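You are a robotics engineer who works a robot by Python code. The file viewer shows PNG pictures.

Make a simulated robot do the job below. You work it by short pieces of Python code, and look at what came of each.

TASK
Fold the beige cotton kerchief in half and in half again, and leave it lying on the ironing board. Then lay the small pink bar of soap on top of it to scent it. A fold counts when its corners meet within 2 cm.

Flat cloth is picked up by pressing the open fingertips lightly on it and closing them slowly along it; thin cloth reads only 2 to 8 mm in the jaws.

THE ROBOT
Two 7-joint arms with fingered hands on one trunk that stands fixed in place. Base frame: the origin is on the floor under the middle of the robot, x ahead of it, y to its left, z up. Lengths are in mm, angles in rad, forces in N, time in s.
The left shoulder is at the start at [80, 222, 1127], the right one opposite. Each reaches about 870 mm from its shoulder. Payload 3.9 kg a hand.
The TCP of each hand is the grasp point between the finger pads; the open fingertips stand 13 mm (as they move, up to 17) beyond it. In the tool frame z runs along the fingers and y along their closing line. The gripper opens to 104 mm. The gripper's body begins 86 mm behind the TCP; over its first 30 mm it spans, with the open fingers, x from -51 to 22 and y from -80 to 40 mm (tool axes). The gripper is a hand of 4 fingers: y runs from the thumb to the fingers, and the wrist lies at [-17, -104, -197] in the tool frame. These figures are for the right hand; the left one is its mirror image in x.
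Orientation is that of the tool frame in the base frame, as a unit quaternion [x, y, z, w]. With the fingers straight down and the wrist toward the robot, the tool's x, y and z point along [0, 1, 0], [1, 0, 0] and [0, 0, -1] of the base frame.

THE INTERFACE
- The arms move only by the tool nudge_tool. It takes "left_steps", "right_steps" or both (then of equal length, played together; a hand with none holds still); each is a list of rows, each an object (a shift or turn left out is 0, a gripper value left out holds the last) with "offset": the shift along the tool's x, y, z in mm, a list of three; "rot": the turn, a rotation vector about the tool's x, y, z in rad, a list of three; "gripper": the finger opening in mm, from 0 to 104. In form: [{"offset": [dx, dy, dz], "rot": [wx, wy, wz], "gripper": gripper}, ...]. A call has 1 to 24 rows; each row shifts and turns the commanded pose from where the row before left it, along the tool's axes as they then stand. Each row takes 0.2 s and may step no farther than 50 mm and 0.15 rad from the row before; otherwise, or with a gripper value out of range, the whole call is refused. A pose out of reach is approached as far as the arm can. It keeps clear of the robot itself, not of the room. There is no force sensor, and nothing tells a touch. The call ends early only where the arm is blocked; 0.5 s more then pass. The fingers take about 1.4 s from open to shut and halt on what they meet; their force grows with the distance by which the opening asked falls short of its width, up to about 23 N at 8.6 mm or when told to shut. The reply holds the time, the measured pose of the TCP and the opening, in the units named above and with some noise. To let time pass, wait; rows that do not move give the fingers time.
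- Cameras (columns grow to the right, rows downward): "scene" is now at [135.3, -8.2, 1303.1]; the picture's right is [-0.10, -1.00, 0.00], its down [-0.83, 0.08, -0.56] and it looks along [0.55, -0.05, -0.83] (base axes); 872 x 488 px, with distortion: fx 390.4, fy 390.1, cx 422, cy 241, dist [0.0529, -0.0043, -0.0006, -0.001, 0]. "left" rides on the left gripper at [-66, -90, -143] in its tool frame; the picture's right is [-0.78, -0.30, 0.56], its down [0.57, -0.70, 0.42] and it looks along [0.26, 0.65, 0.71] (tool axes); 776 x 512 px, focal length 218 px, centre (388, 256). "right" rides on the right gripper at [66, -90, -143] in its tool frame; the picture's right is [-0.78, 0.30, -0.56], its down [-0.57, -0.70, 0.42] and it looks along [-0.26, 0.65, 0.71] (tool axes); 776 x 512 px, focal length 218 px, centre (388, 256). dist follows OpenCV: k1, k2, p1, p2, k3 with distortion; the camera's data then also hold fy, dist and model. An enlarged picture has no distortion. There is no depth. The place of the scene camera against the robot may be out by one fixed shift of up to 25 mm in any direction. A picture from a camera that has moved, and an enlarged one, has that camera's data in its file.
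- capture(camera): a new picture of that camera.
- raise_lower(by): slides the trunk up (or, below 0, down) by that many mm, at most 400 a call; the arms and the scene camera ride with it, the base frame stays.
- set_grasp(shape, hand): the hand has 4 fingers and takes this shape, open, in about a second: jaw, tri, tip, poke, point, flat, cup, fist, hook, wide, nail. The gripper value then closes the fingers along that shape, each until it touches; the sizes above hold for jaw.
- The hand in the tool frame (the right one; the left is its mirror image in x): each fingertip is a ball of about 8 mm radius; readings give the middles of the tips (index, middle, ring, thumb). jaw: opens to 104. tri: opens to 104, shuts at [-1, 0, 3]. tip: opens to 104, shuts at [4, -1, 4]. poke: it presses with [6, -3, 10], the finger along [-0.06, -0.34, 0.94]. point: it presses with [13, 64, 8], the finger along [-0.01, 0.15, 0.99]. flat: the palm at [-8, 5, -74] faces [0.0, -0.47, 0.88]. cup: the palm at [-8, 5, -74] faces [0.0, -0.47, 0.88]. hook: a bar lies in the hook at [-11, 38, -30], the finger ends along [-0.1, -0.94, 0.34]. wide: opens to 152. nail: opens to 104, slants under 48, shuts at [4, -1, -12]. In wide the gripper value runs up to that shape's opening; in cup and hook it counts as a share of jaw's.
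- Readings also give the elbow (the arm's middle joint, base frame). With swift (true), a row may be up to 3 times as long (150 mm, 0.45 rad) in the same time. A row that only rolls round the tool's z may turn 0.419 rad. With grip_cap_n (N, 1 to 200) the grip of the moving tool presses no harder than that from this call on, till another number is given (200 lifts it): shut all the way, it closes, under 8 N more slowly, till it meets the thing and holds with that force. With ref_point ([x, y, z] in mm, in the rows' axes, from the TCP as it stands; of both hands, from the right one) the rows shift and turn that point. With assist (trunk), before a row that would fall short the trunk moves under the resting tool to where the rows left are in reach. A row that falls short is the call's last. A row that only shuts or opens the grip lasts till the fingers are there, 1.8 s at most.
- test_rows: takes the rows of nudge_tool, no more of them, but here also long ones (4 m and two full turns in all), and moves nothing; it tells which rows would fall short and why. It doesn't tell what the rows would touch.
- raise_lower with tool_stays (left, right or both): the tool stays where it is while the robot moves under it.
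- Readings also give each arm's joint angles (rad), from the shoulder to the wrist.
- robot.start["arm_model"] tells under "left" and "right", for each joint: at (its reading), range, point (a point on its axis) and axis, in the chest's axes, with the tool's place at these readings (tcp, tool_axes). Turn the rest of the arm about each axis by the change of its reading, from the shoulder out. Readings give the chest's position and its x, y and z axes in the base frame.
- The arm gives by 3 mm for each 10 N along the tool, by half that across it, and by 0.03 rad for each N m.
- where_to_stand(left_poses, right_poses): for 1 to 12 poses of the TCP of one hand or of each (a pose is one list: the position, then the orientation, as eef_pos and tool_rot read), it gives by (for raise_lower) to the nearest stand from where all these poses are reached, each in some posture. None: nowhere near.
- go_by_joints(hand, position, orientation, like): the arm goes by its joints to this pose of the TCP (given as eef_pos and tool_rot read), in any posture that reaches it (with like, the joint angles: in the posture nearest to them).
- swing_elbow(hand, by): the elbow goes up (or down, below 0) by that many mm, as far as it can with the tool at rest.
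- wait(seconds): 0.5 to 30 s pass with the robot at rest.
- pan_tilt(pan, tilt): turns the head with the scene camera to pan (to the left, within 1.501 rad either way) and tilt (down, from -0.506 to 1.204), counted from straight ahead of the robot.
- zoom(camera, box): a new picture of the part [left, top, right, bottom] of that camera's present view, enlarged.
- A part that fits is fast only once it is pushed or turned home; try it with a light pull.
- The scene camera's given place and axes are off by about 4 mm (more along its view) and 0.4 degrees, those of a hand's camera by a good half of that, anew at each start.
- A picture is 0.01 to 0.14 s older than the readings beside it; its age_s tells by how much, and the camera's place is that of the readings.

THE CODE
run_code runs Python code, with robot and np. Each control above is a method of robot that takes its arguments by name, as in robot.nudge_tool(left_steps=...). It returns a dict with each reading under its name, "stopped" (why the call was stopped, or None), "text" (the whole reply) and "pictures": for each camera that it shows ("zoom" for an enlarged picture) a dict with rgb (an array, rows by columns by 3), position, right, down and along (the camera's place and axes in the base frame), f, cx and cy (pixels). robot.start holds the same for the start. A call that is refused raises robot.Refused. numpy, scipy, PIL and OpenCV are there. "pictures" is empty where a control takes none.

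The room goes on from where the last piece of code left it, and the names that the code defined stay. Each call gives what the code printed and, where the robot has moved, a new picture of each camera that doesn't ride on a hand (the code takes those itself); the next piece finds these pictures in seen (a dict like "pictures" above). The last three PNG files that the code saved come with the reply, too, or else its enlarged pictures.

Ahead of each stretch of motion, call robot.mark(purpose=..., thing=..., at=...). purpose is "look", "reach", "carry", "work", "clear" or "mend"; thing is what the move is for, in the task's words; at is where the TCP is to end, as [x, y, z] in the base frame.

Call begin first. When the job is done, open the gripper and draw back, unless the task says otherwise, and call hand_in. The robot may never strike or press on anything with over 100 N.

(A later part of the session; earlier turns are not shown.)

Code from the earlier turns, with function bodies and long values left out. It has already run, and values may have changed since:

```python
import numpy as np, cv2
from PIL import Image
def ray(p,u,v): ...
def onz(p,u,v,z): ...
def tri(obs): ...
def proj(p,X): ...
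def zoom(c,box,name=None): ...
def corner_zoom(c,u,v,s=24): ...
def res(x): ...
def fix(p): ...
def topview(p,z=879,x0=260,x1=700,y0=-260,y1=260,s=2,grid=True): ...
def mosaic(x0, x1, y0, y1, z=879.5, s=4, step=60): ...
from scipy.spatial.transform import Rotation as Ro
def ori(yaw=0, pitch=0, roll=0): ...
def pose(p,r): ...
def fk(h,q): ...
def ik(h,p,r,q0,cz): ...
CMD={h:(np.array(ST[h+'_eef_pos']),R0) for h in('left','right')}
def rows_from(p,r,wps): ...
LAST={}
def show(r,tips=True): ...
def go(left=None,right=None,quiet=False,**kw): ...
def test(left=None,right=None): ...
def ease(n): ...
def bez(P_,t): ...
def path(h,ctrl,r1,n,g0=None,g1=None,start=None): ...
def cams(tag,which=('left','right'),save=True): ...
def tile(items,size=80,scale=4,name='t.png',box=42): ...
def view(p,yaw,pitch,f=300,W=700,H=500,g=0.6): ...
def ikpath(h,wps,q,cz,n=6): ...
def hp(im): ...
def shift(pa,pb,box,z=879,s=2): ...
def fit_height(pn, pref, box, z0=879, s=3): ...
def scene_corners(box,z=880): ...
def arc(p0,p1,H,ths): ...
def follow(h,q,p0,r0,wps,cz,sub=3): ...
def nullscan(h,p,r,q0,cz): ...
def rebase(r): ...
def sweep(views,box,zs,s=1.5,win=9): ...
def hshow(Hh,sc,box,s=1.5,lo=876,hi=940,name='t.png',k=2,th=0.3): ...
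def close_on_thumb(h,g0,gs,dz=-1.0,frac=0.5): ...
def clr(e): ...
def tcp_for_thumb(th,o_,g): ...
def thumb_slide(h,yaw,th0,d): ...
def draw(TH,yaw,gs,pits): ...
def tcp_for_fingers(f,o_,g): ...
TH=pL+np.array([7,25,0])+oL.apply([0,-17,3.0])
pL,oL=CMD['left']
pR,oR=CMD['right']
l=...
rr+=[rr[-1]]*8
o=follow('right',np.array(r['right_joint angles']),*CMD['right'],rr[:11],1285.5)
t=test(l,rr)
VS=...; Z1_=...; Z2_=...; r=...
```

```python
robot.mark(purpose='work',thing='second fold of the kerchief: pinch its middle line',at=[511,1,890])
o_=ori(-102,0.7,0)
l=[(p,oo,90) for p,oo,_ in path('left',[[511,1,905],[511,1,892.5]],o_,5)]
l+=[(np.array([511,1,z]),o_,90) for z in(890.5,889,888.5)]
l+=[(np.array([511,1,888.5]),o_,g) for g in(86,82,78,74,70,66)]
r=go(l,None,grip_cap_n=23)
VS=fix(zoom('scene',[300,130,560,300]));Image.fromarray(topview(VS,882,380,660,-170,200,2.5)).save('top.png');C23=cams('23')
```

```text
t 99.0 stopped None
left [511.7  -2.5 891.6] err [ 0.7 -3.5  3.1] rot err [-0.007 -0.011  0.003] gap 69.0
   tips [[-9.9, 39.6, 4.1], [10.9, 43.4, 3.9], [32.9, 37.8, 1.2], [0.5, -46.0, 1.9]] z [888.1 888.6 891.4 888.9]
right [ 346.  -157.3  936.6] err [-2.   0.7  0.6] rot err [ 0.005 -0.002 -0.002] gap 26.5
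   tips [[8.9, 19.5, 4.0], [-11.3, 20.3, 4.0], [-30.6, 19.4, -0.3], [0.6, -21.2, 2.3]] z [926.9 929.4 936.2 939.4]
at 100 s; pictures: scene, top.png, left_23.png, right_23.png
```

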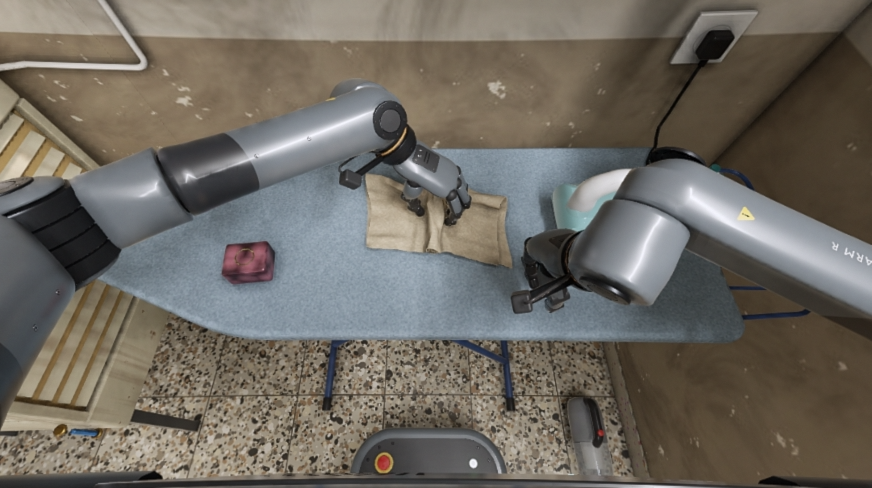

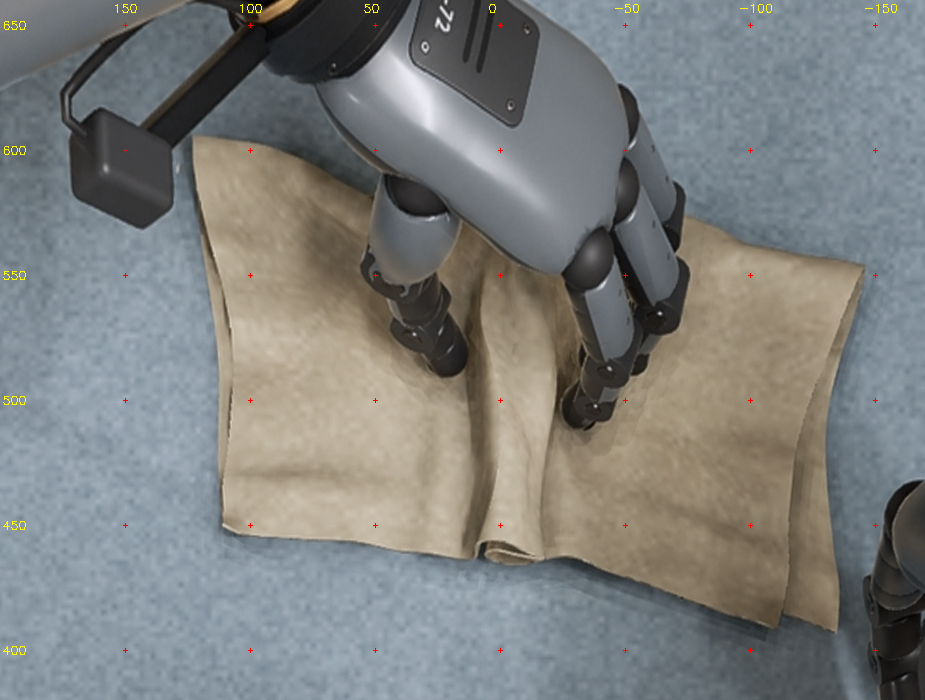

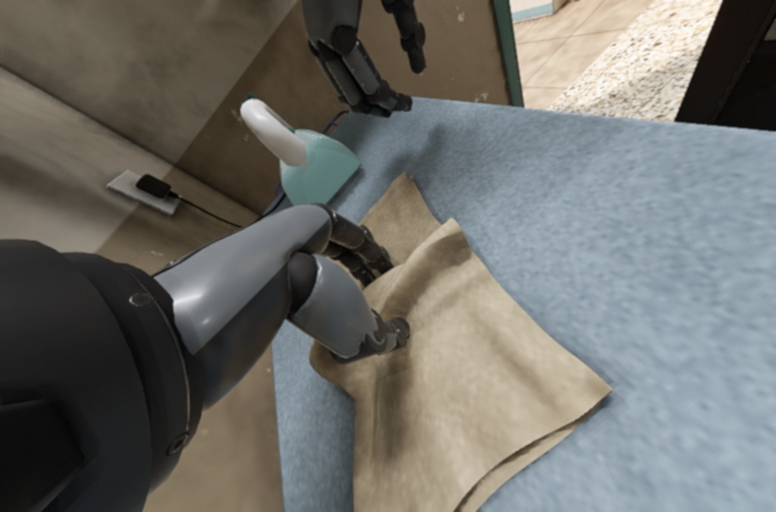

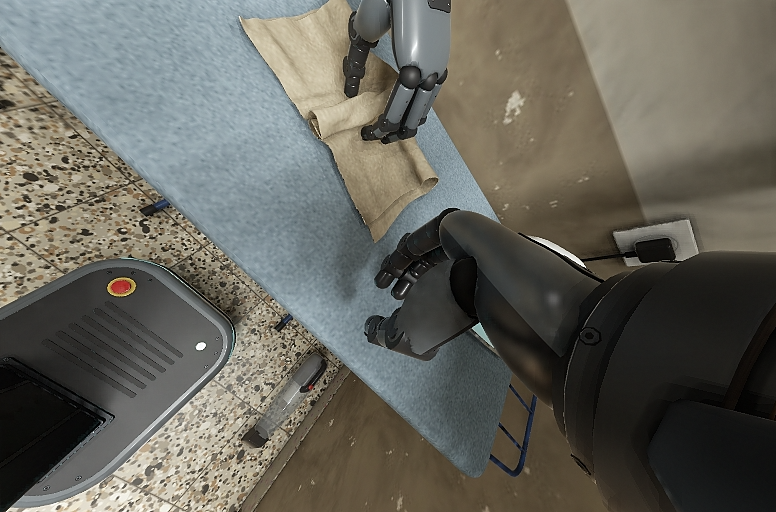

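```python
robot.mark(purpose='mend',thing='hold the lower layer of the kerchief at its right end',at=[443,-134,894])
oR=ori(4,-7,0);pR=tcp_for_fingers([463.5,-132.5,887.6],oR,24)
rr=path('right',[[400,-145,940],pR+[0,0,30],pR+[0,0,8]],oR,8)+[(pR+[0,0,d],oR,None) for d in(3,0)]
o=follow('right',np.array(r['right_joint angles']),*CMD['right'],rr,1285.5);print([(a[2].round().tolist(),round(clr(a[2]))) for a in o[::3]],o[-1][0].round(2))
t=test(None,rr);print(t)
if 'every row' in t and min(clr(a[2]) for a in o)>78:
    r=go(None,rr);print(r['right_elbow'])
    VS=fix(zoom('scene',[340,150,560,290],'z1.png'));Image.fromarray(topview(VS,882,380,660,-170,200,2.5)).save('top.png');ZA=zoom('right',[200,110,460,370],'z2.png')
```

```text
[([152.0, -466.0, 1146.0], 92), ([172.0, -447.0, 1129.0], 109), ([171.0, -438.0, 1116.0], 122), ([166.0, -437.0, 1112.0], 126)] [ 0.28  0.91 -0.61  2.09 -2.61  1.29 -2.32]
every row is in reach
right fingertips at the last pose, as now bent (base frame): [[464.0, -124.0, 887.0], [465.0, -144.0, 887.0], [467.0, -164.0, 891.0], [424.0, -135.0, 894.0]]
t 103.1 stopped None
left [511.6  -3.3 891.6] err [ 0.6 -4.3  3.1] rot err [-0.005 -0.011  0.003] gap 37.9
   tips [[-9.2, 27.2, 3.9], [11.6, 26.1, 3.1], [30.8, 21.1, 1.0], [-0.1, -24.1, 1.8]] z [888.  889.  891.3 889.4]
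right [ 444.  -132.5  895.1] err [-0.7  1.3  1.2] rot err [-0.    -0.005 -0.003] gap 25.4
   tips [[7.9, 18.6, 4.0], [-11.3, 20.3, 4.0], [-30.6, 19.4, -0.3], [0.6, -21.2, 2.3]] z [888.9 888.8 893.1 895.3]
[167.4, -437.7, 1112.1]
at 103 s; pictures: scene, z1.png, top.png, z2.png
```

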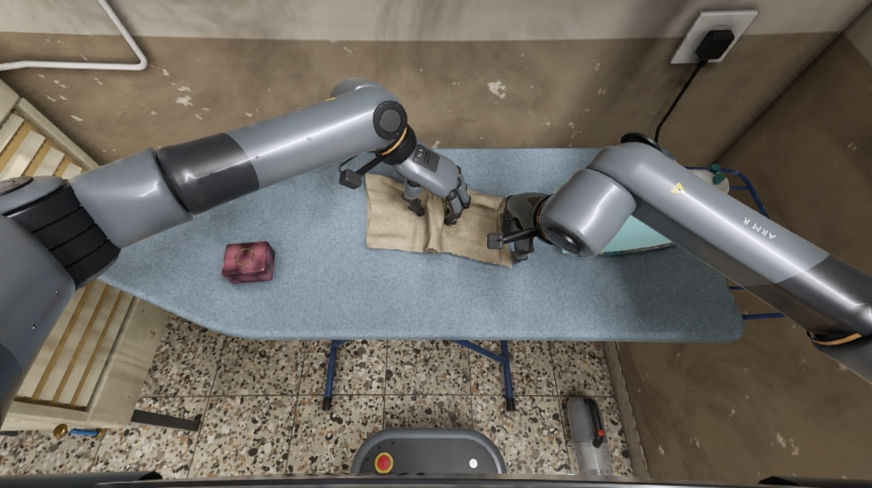

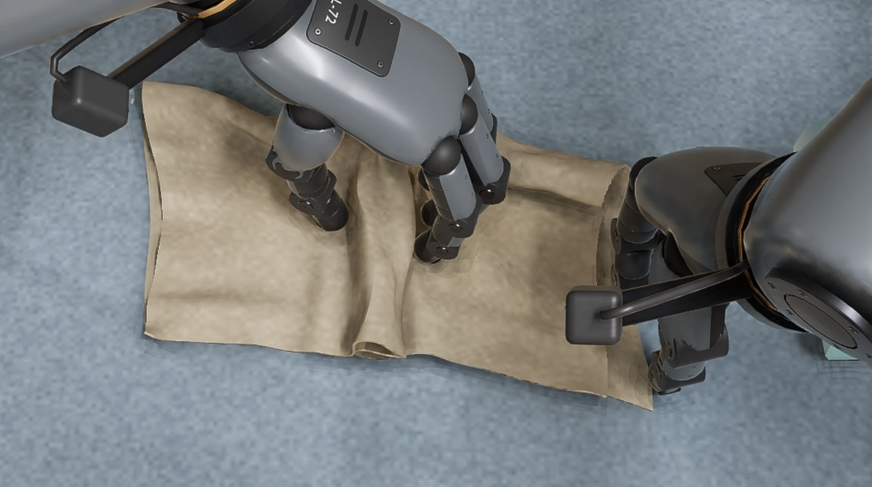

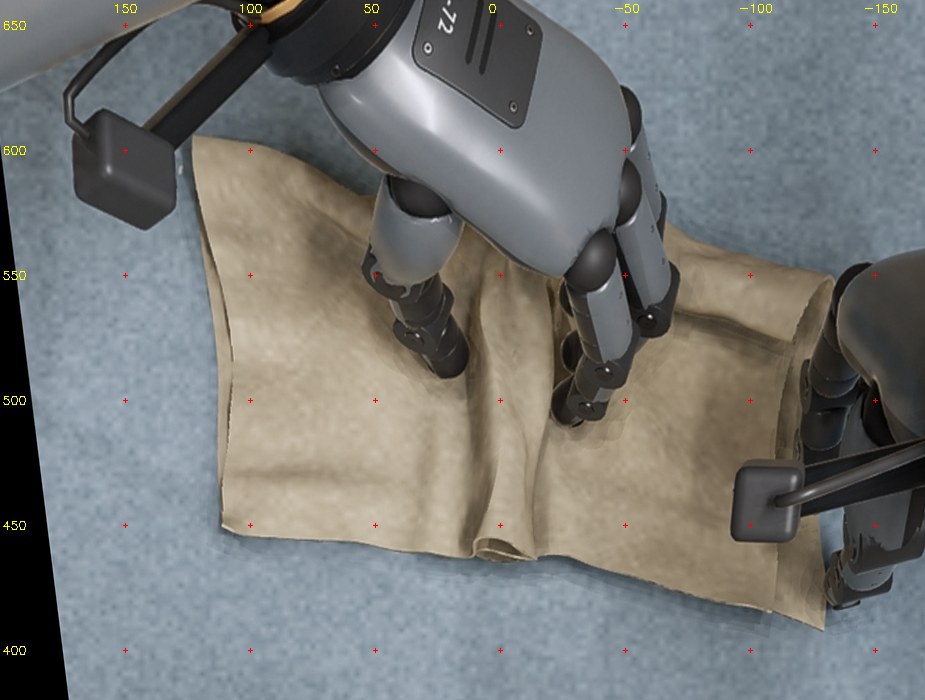

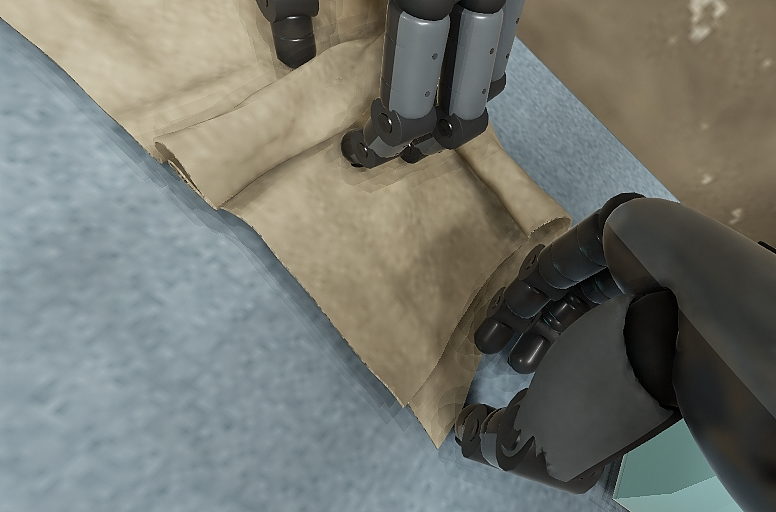

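```python
robot.mark(purpose='mend',thing='slide the upper layer of the kerchief back over the lower',at=[506,-26,895])
pR,oR=CMD['right'];pL,oL=CMD['left']
U=np.array([0.208,0.978,0]);f0=np.array([506,-29.3,889.3])
rr=[(pR+[0,0,3.5],oR,None),(pR+[0,4.5,3.5],oR,None),(pR+[0,4.5,0],oR,None),(pR+[0,4.5,-0.5],oR,None)]
l=[(pL,oL,55),(pL+[0,-1,0.5],oL,44),(pL+[0,-2,1.2],oL,40),(pL+[0,-3,2],oL,40)]
for pt in(-2,-5,-7):
    o_=ori(-102,pt,0);l.append((tcp_for_fingers(f0,o_,40),o_,40))
l+=[(tcp_for_fingers(f0-U*22*t,o_,40),o_,40) for t in ease(8)]
rr+=[rr[-1]]*(len(l)-len(rr))
r=go(l,rr)
VS=fix(zoom('scene',[340,150,560,290],'z1.png'));Image.fromarray(topview(VS,882,380,660,-170,200,2.5)).save('top.png');ZA=zoom('right',[200,110,460,370],'z2.png')
def tips(h,r=None):
    r=r or LAST;return Ro.from_quat(r[h+'_tool_rot']).apply(np.array(r[h+'_fingertips']))+np.array(r[h+'_eef_pos'])
print(tips('left').round(1))
```

```text
t 106.6 stopped None
left [508.6 -26.1 899.7] err [ 1.6 -1.5  3.1] rot err [-0.004 -0.001  0.003] gap 39.4
   tips [[-7.4, 27.8, 3.5], [10.3, 27.7, 4.0], [32.0, 28.1, -0.4], [-0.1, -28.8, 2.9]] z [892.9 892.5 896.8 900.2]
right [ 445.8 -128.1  894.5] err [1.1 1.2 1.1] rot err [ 0.003 -0.005 -0.003] gap 26.4
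   tips [[8.9, 20.2, 4.0], [-11.3, 20.3, 4.0], [-30.6, 19.4, -0.3], [0.6, -21.2, 2.3]] z [888.2 888.1 892.4 894.7]
[[495.8 -51.2 892.9]
 [513.1 -54.7 892.5]
 [534.2 -60.  896.8]
 [514.4   2.2 900.2]]
at 107 s; pictures: scene, z1.png, top.png, z2.png
```

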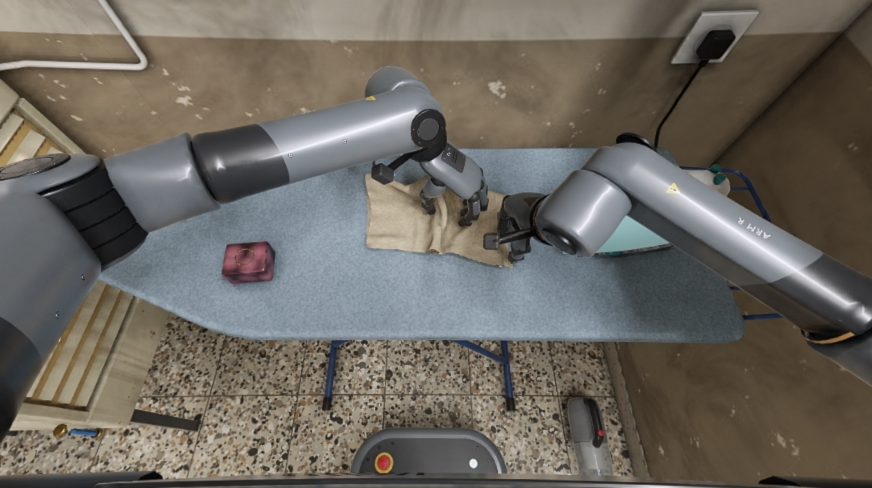

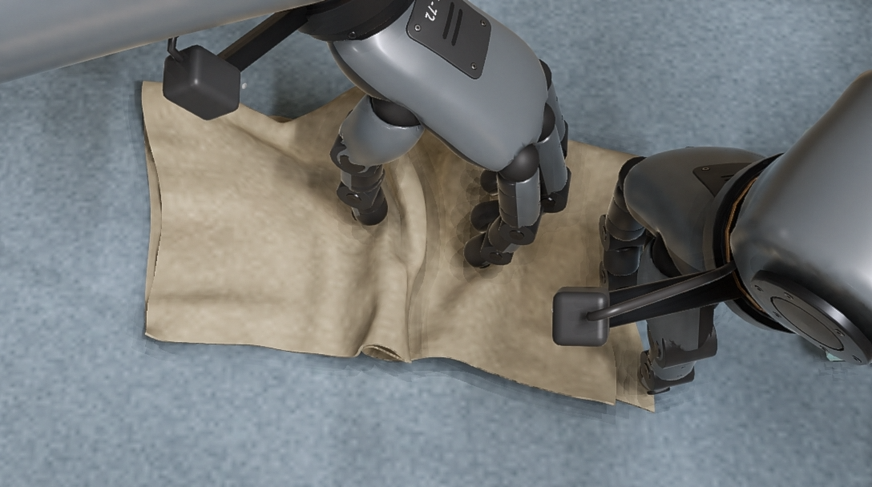

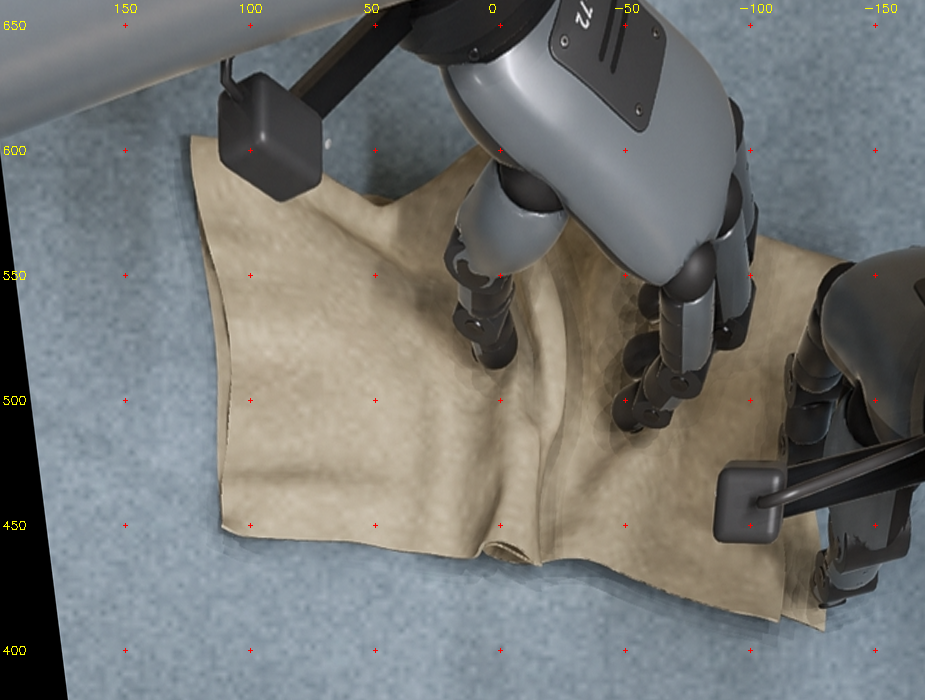

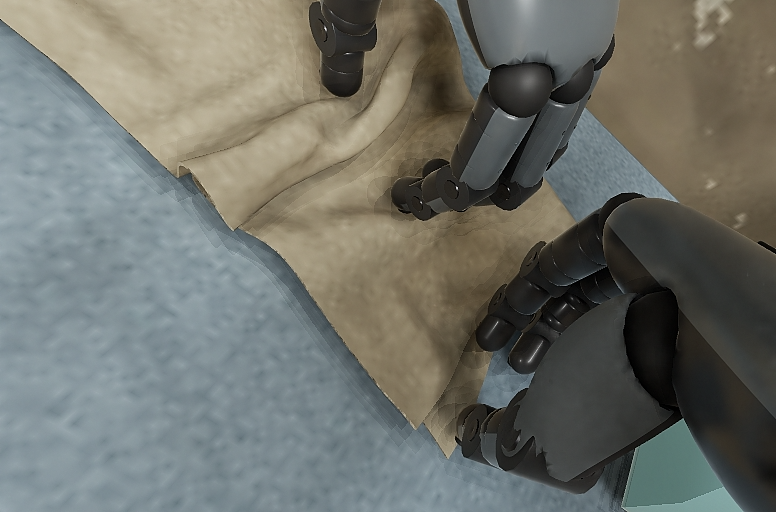

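```python
def hp2(im,a=1.2,b=7):
    g=im.astype(np.float32).mean(2);l=cv2.GaussianBlur(g,(0,0),b);return (cv2.GaussianBlur(g,(0,0),a)-l)/(l+5)
def track(pn,pref,pts,refbox,s=3,half=11,z=884,angs=range(-16,17,4)):
    A=hp2(topview(pref,883,*refbox,s,False));out=[]
    for x,y in pts:
        B=hp2(topview(pn,z,x-2*half,x+2*half,y-2*half,y+2*half,s,False));best=(-1,)
        for a in angs:
            Bm=cv2.warpAffine(B,cv2.getRotationMatrix2D((B.shape[1]/2,B.shape[0]/2),a,1),B.shape[::-1])
            m=half*s;c=cv2.matchTemplate(A,Bm[m:-m,m:-m],cv2.TM_CCOEFF_NORMED);i,j=np.unravel_index(c.argmax(),c.shape)
            if c.max()>best[0]: best=(float(c.max()),refbox[1]-(i+m)/s,refbox[3]-(j+m)/s,a)
        out.append(best);print((x,y),'<-',np.round(best[1:3],1),'moved',np.round([x-best[1],y-best[2]],1),'ang',best[3],'ncc',round(best[0],2))
    return out
ZN=fix(zoom('scene',[440,185,530,275],'z1.png'))
track(ZN,Z2_,[(470,-50),(470,-65),(475,-78),(450,-55),(450,-72),(430,-90),(500,-100),(480,-38)],(405,560,-150,-35));
ZN2=fix(zoom('scene',[360,165,450,260]))
track(ZN2,Z1_,[(470,30),(470,60),(470,90),(510,30),(510,60),(510,90),(490,15)],(440,600,30,160));
```

```text
(470, -50) <- [523.3 -62.7] moved [-53.3  12.7] ang 8 ncc 0.5
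(470, -65) <- [525.7 -81.3] moved [-55.7  16.3] ang 12 ncc 0.52
(475, -78) <- [ 540.7 -139. ] moved [-65.7  61. ] ang 4 ncc 0.8
(450, -55) <- [443.7 -78.3] moved [ 6.3 23.3] ang 16 ncc 0.51
(450, -72) <- [447.7 -96.7] moved [ 2.3 24.7] ang 4 ncc 0.72
(430, -90) <- [496.  -57.7] moved [-66.  -32.3] ang 16 ncc 0.74
(500, -100) <- [ 501.  -117.7] moved [-1.  17.7] ang 8 ncc 0.62
(480, -38) <- [500. -48.] moved [-20.  10.] ang 12 ncc 0.62
(470, 30) <- [477.7  72.3] moved [ -7.7 -42.3] ang -16 ncc 0.85
(470, 60) <- [485.3 101.7] moved [-15.3 -41.7] ang -12 ncc 0.9
(470, 90) <- [492.3 131. ] moved [-22.3 -41. ] ang -12 ncc 0.91
(510, 30) <- [518.   63.7] moved [ -8.  -33.7] ang -12 ncc 0.73
(510, 60) <- [525.   92.7] moved [-15.  -32.7] ang -12 ncc 0.89
(510, 90) <- [531.7 121.7] moved [-21.7 -31.7] ang -12 ncc 0.95
(490, 15) <- [493.   53.7] moved [ -3.  -38.7] ang -16 ncc 0.53
at 107 s; pictures: z1.png
```

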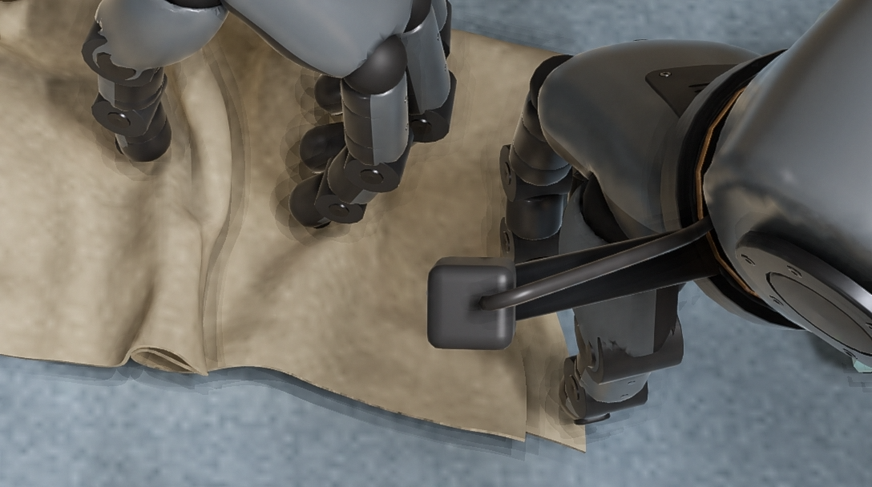

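```python
robot.mark(purpose='work',thing='second fold of the kerchief: pinch its middle line',at=[510,-29,891])
pR,oR=CMD['right'];pL,oL=CMD['left']
f1=np.array([507.3,-37,888.0]);o1=ori(-105,0.7,0)
l=[(pL+[0,1,4],oL,40),(tcp_for_fingers(f1+[0,-8,10],ori(-103,-4,0),39),ori(-103,-4,0),39),(tcp_for_fingers(f1+[0,0,9],o1,39),o1,39)]
l+=[(tcp_for_fingers(f1+[0,0,d],o1,39),o1,39) for d in(5,2,0,0)]
l+=[(tcp_for_fingers(f1+[0,0,-0.8*min(1,i/5)],o1,g),o1,g) for i,g in enumerate([34,29,24,19,14,9,4,0,0,0])]
rr=[(pR,oR,None)]*7+[(pR+[0,0,6],oR,None),(pR+[-3,-1,16],oR,None)]
rr+=path('right',[[420,-140,940],[348,-158,936]],ori(10,-14,-8),8,start=(rr[-1][0],oR))
o=follow('right',np.array(r['right_joint angles']),*CMD['right'],rr[7:],1285.5);print([(a[2].round().tolist(),round(clr(a[2]))) for a in o[::3]],o[-1][0].round(2))
t=test(l,rr);print(t)
if 'every row' in t and min(clr(a[2]) for a in o)>78:
    r=go(l,rr,grip_cap_n=14);print(r['right_elbow']);print(tips('left').round(1))
    VS=fix(zoom('scene',[340,150,560,290],'z1.png'));Image.fromarray(topview(VS,882,380,660,-170,200,2.5)).save('top.png');ZL=zoom('left',[300,150,620,440],'z2.png')
```

```text
[([170.0, -435.0, 1112.0], 126), ([172.0, -442.0, 1122.0], 116), ([164.0, -457.0, 1138.0], 100), ([148.0, -469.0, 1150.0], 88)] [ 0.23  1.1  -0.58  2.39 -2.5   1.51 -2.34]
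every row is in reach
left fingertips at the last pose, as now bent (base frame): [[494.0, -56.0, 887.0], [513.0, -61.0, 887.0], [534.0, -67.0, 891.0], [518.0, -3.0, 887.0]]
right fingertips at the last pose, as now bent (base frame): [[365.0, -147.0, 926.0], [369.0, -166.0, 929.0], [374.0, -185.0, 935.0], [328.0, -162.0, 939.0]]
t 110.5 stopped None
left [509.7 -31.4 892.2] err [ 0.4 -1.7  1.1] rot err [ 0.001 -0.006  0.001] gap 8.5
   tips [[-8.7, 10.8, 3.8], [10.8, 10.5, 3.3], [30.4, 8.2, 0.1], [-1.4, -6.1, 0.7]] z [888.5 889.1 892.3 891.4]
right [ 348.3 -158.1  935.5] err [ 0.3 -0.1 -0.5] rot err [-0.002 -0.001 -0.003] gap 26.0
   tips [[8.9, 20.2, 4.0], [-11.3, 20.3, 4.0], [-30.6, 19.4, -0.3], [0.6, -21.2, 2.3]] z [925.6 928.3 935.3 938.3]
[144.0, -467.6, 1147.0]
[[498.5 -39.6 888.5]
 [517.4 -44.4 889.1]
 [537.  -47.2 892.3]
 [509.9 -25.2 891.4]]
at 111 s; pictures: scene, z1.png, top.png, z2.png
```

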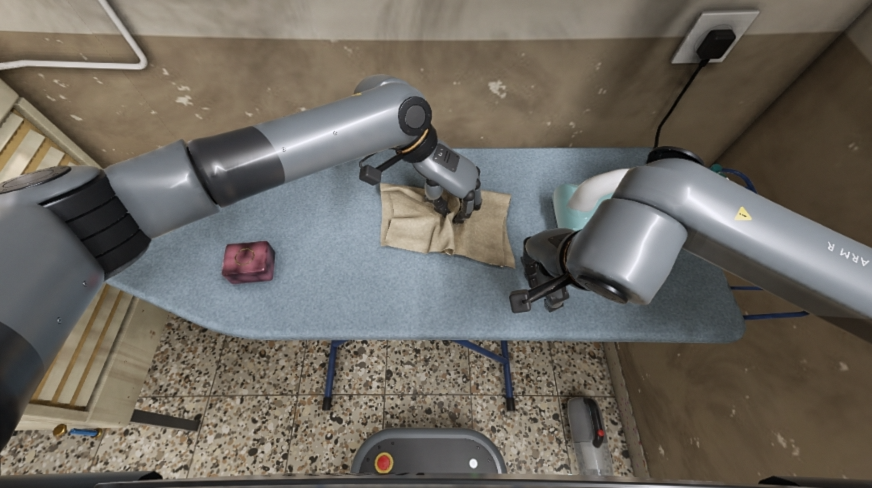

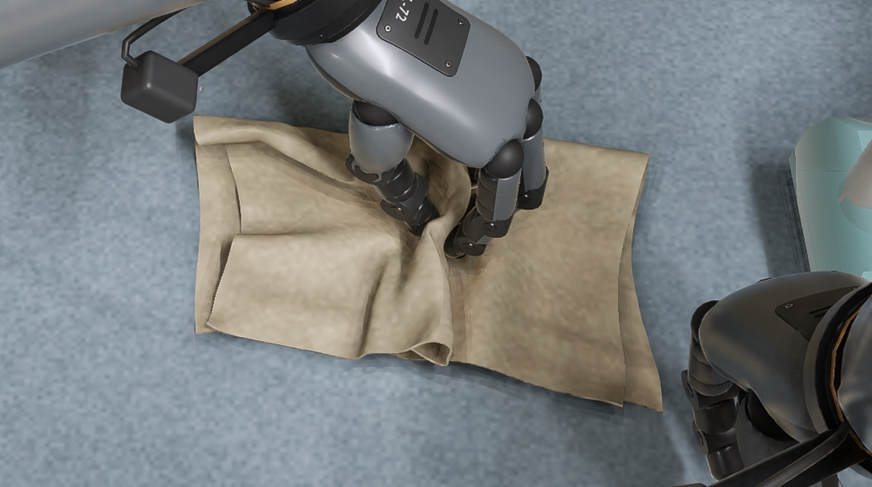

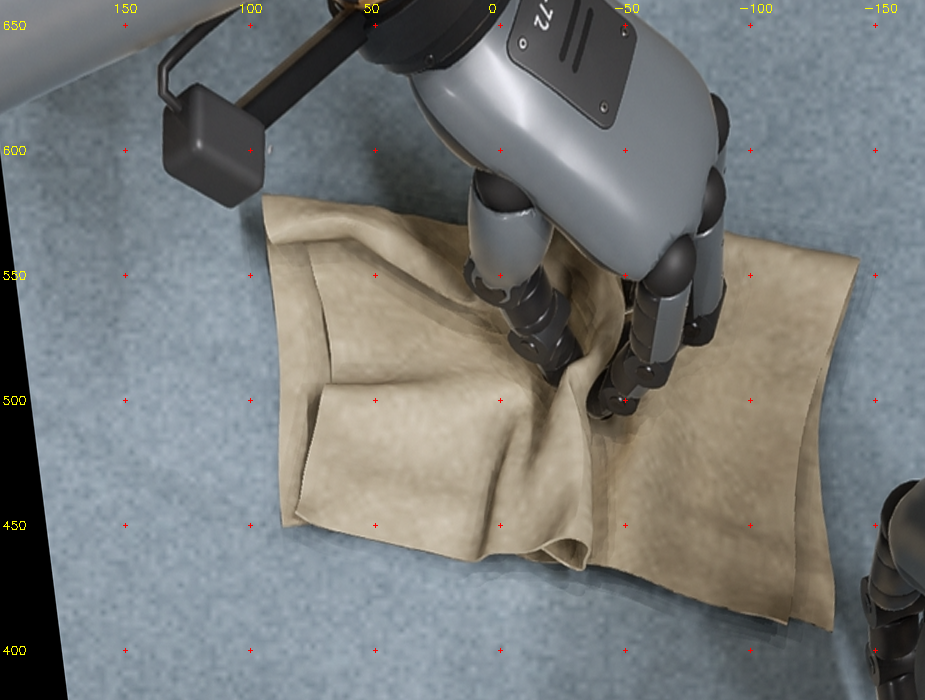

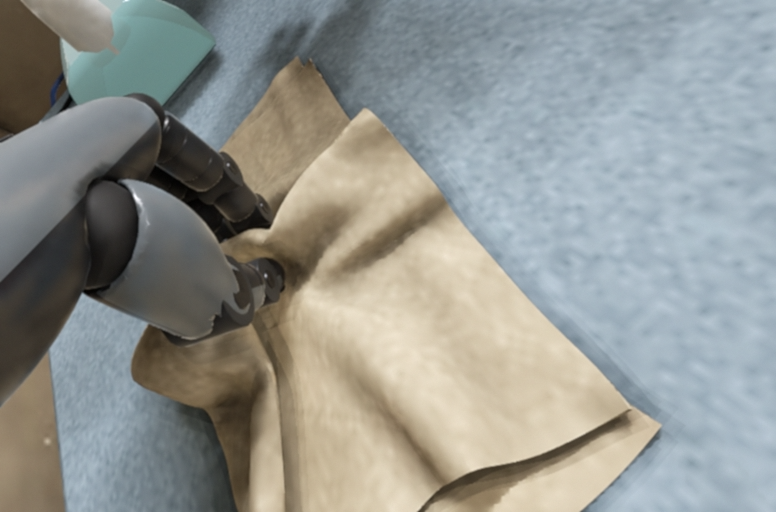

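```python
robot.mark(purpose='work',thing='second fold of the kerchief',at=[505,-35,1022])
l=path('left',[[508,-32,960],[505,-35,1022]],ori(-100,0,0),14)
t=test(l,None);print(t)
if 'every row' in t:
    r=go(l,None);print(r['left_elbow'])
    C24=cams('24');VS=fix(zoom('scene',[350,110,560,290],'z1.png'))
```

```text
every row is in reach
left fingertips at the last pose, as now bent (base frame): [[496.0, -46.0, 1018.0], [515.0, -48.0, 1019.0], [534.0, -48.0, 1022.0], [506.0, -30.0, 1021.0]]
t 113.9 stopped None
left [ 504.3  -36.  1022.7] err [-0.7 -1.   0.7] rot err [-0.005 -0.008  0.004] gap 8.1
   tips [[-8.7, 10.8, 3.8], [11.3, 10.0, 3.0], [29.8, 6.7, 0.7], [-1.4, -6.1, 0.7]] z [1018.9 1019.8 1022.3 1022. ]
right [ 348.6 -158.5  935.4] err [ 0.6 -0.5 -0.6] rot err [-0.001  0.    -0.003] gap 26.0
   tips [[8.9, 20.2, 4.0], [-11.3, 20.3, 4.0], [-30.6, 19.4, -0.3], [0.6, -21.2, 2.3]] z [925.5 928.2 935.2 938.2]
[330.9, 352.0, 1201.7]
at 115 s; pictures: scene, left_24.png, right_24.png, z1.png
```

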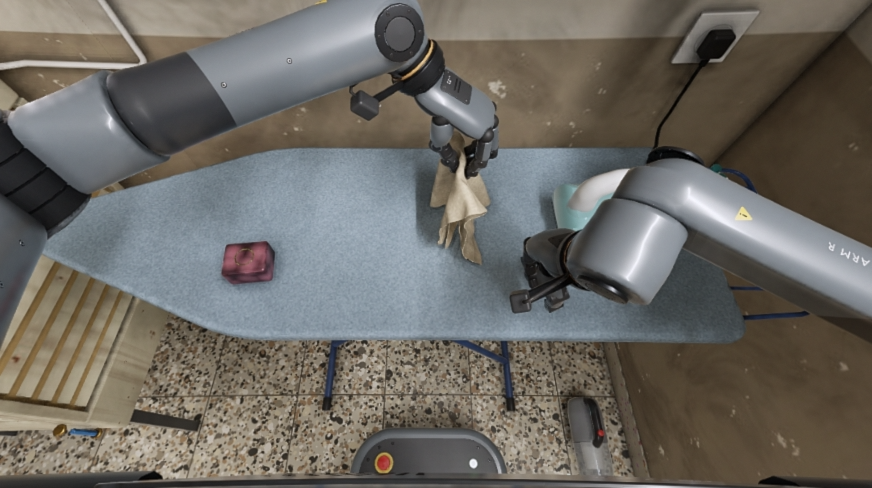

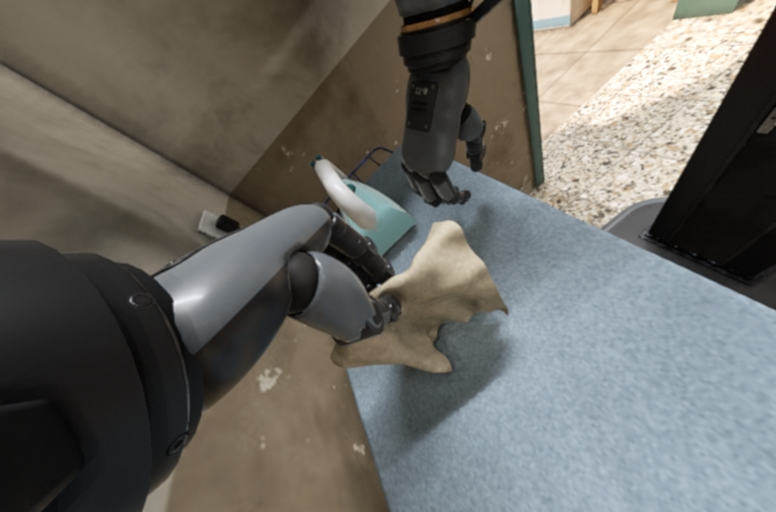

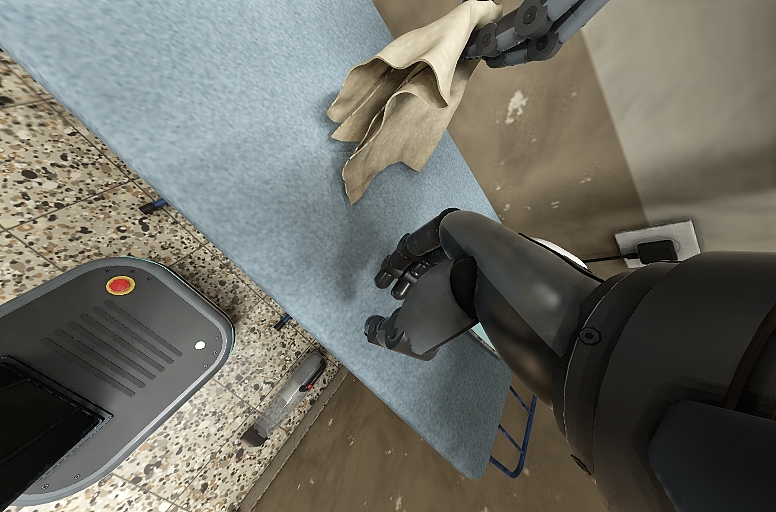

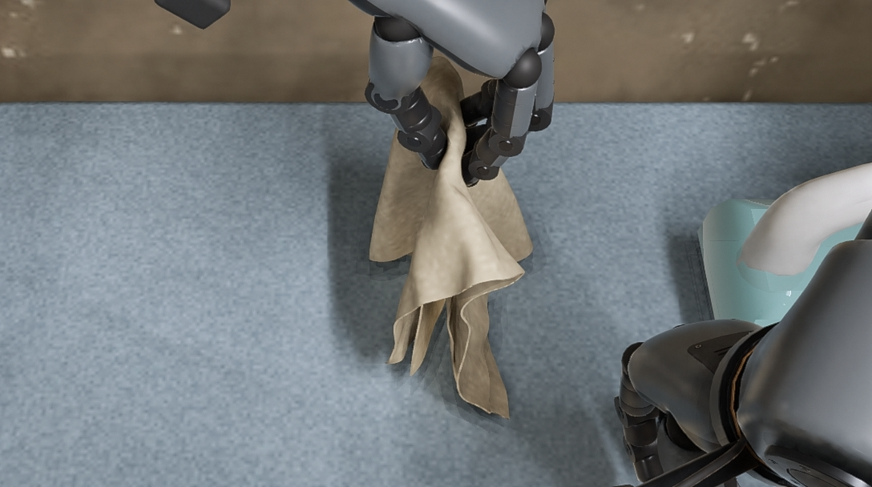

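```python
C30=cams('30',save=False)
S30=robot.capture(camera='scene')['pictures']['scene']
Image.fromarray(S30['rgb']).save('s30.png')
Image.fromarray(C30['right']['rgb']).save('r30.png')
Image.fromarray(C30['left']['rgb']).save('l30.png')
print(C30['right']['position'],C30['left']['position'],S30['position'])
```

```text
[ 277.9  -83.  1084.8] [ 453.9   64.  1165.3] [ 1.2980e+02 -1.0000e-01  1.4579e+03]
at 115 s; pictures: s30.png, r30.png, l30.png
```

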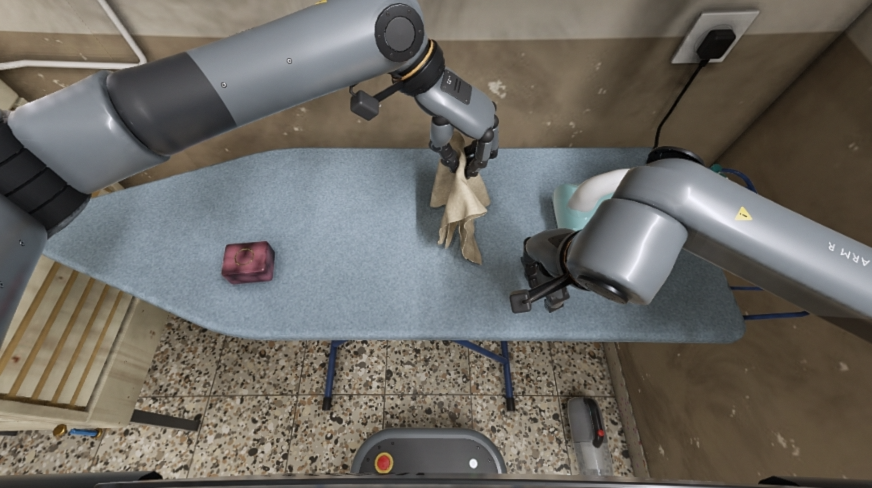

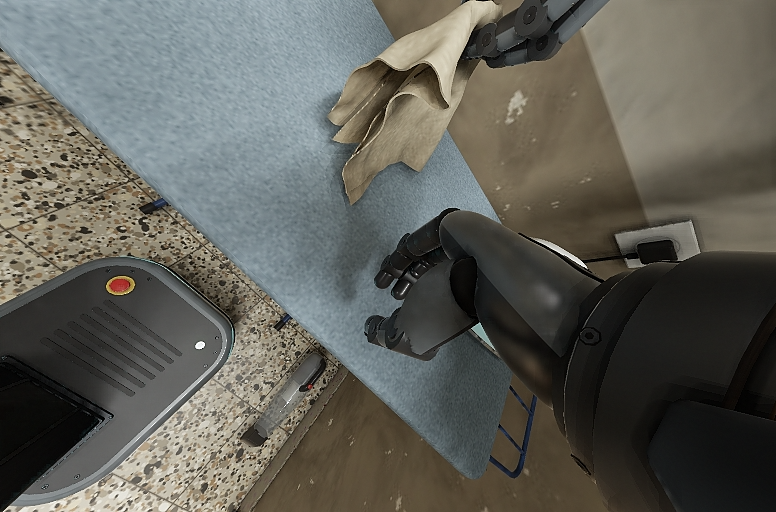

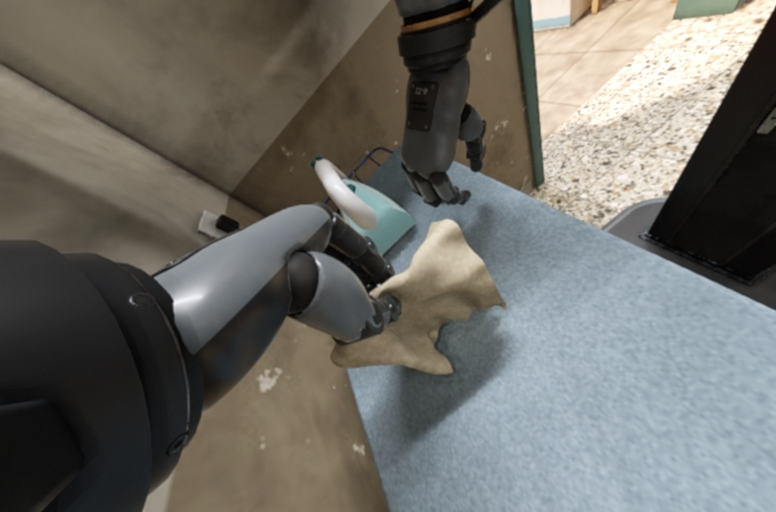

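```python
ZS=zoom('scene',[390,120,540,280],'zs.png')
ZR=zoom('right',[300,0,520,220],'zr.png')
ZL=zoom('left',[320,205,520,395],'zl.png')
print(ZS['rgb'].shape,ZR['rgb'].shape,ZL['rgb'].shape)
```

```text
(487, 872, 3) (512, 776, 3) (512, 776, 3)
at 115 s; pictures: zs.png, zr.png, zl.png
```

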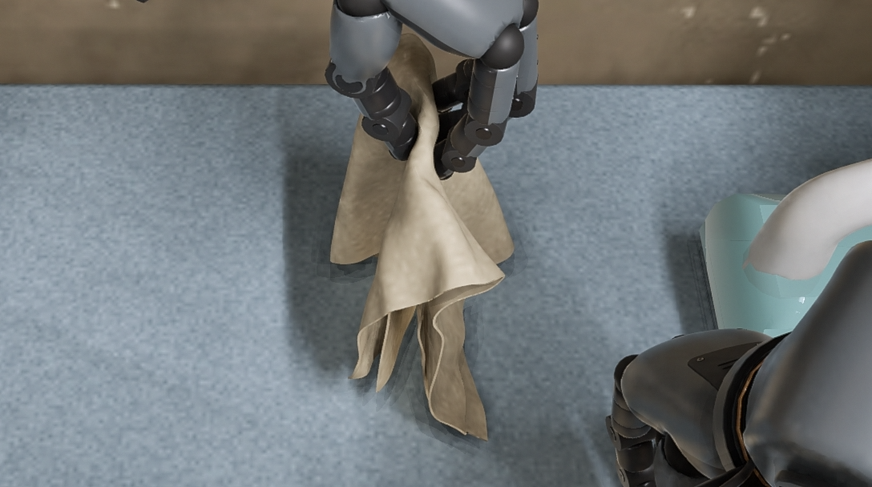

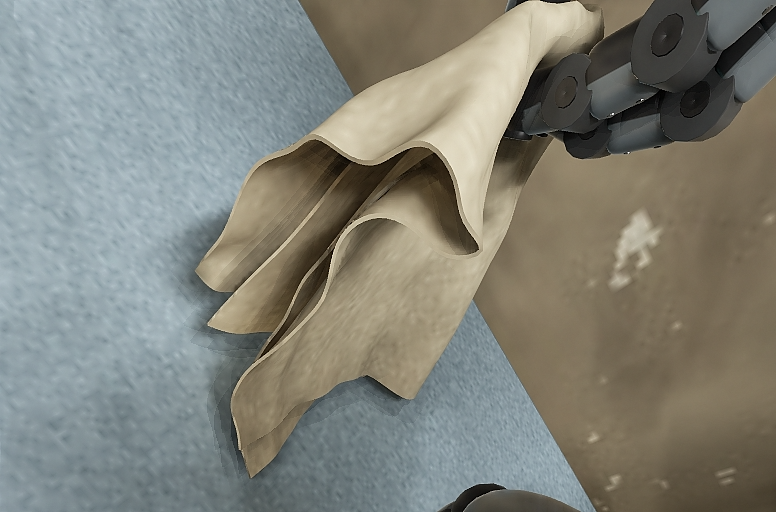

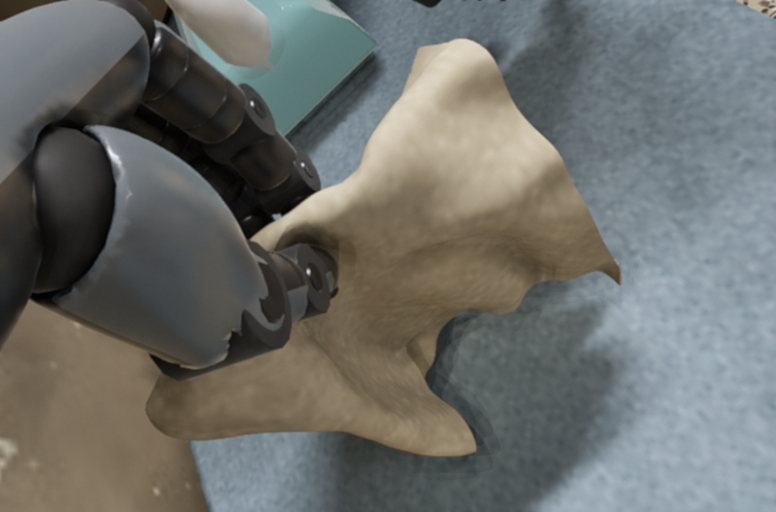

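```python
zs=fix(ZS)
P={'TL':((353,379),(196,271)),'BL':((378,391),(208,323)),'TR':((465,434),(241,450)),'BR':((487,439),(251,477)),'FR':((512,258),(412,398)),'lobeT':((504,277),(479,250))}
pin=np.array([504.3,-36,1022.7])
for k,(a,b) in P.items():
    X,e=tri([(zs,*a),(ZR,*b)]);print(k,X.round(1),np.round(e,1),'dist to pinch',np.linalg.norm(X-pin).round(1))
for k,(a,b) in {'FL':((330,263),(475,452)),'TL':((353,379),(620,284)),'ftop':((410,35),(148,410))}.items():
    X,e=tri([(zs,*a),(ZL,*b)]);print(k,X.round(1),np.round(e,1),'dist to pinch',np.linalg.norm(X-pin).round(1))
print(tips('left').round(1))
```

```text
TL [436.4  -7.6 910.1] [0.1 0.1] dist to pinch 134.5
BL [437.3 -21.6 895.6] [0.3 0.3] dist to pinch 144.4
TR [421.4 -69.6 877.4] [1. 1.] dist to pinch 170.7
BR [421.5 -82.2 870.3] [0.6 0.6] dist to pinch 179.5
FR [ 524.9 -102.5  894.6] [1.7 1.7] dist to pinch 145.8
lobeT [ 433.1  -72.9 1010. ] [1.1 1.1] dist to pinch 81.2
FL [534.6   1.1 876.7] [2.1 2.1] dist to pinch 153.6
TL [439.9  -8.3 904.1] [0.5 0.5] dist to pinch 137.7
ftop [ 578.2  -36.  1017.8] [2.9 2.9] dist to pinch 74.0
[[ 493.9  -45.2 1018.9]
 [ 513.8  -47.8 1019.8]
 [ 532.5  -47.7 1022.3]
 [ 504.   -29.8 1022. ]]
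at 115 s; pictures: none, as the robot has not moved
```

```python
p0=fix(robot.start['pictures']['scene'])
im=topview(p0,879,280,680,-250,300,2)
Image.fromarray(im).save('t0.png')
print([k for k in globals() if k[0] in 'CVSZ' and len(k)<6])
for z in (880,890): print('FR right cam',onz(ZR,412,398,z).round(1),'BR',onz(ZR,251,477,z).round(1),onz(zs,487,439,z).round(1),'TR',onz(ZR,241,450,z).round(1),onz(zs,465,434,z).round(1))
import os,glob
print(sorted(glob.glob('*.png'),key=os.path.getmtime)[-30:])
```

```text
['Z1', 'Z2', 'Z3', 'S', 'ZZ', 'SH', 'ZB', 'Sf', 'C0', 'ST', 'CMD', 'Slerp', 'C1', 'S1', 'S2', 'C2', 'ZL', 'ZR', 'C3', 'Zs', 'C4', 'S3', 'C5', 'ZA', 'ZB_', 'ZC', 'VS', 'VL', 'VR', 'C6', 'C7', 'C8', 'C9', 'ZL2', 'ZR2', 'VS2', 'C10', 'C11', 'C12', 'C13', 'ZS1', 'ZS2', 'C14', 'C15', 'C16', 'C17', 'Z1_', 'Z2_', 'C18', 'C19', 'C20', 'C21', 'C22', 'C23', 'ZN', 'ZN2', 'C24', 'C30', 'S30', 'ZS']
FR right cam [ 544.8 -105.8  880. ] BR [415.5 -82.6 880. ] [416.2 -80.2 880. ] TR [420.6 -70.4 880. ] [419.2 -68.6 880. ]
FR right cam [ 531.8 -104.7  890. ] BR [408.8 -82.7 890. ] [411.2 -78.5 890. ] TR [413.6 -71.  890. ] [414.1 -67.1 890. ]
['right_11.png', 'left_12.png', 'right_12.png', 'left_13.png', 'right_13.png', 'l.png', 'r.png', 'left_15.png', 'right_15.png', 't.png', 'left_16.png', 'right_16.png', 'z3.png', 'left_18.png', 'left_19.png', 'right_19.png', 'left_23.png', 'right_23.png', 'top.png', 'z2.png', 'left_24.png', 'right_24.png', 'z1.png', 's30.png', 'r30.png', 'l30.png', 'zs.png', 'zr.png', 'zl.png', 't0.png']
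at 115 s; pictures: t0.png
```

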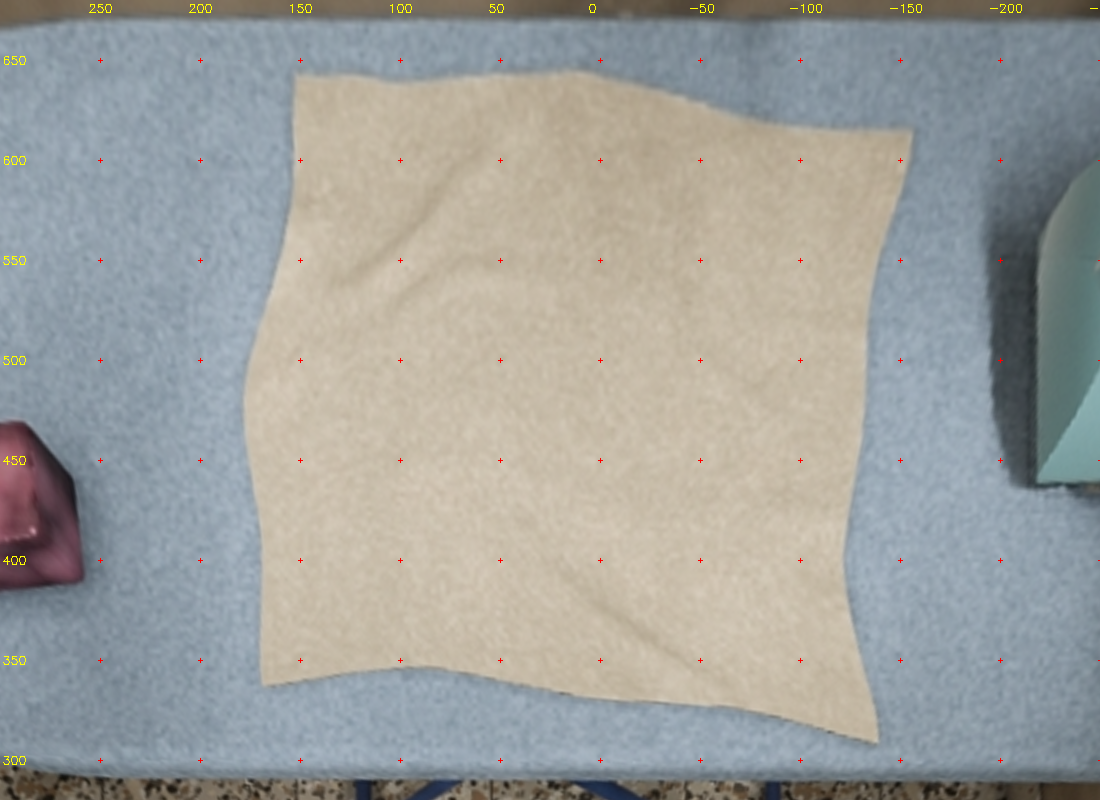

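View /top.png

```text
The path /top.png does not exist. Please provide a valid path.
```

```python
print(os.getcwd())
def mosaic(names,out):
    ims=[Image.open(n).convert('RGB') for n in names]
    W=sum(i.width for i in ims);H=max(i.height for i in ims)
    m=Image.new('RGB',(W,H));x=0
    for i in ims: m.paste(i,(x,0));x+=i.width
    m.save(out)
mosaic(['top.png'],'m1.png')
mosaic(['left_23.png','right_23.png'],'m2.png')
mosaic(['t.png'],'m3.png')
```

```text
/workdir/runs/start0
at 115 s; pictures: m1.png, m2.png, m3.png
```

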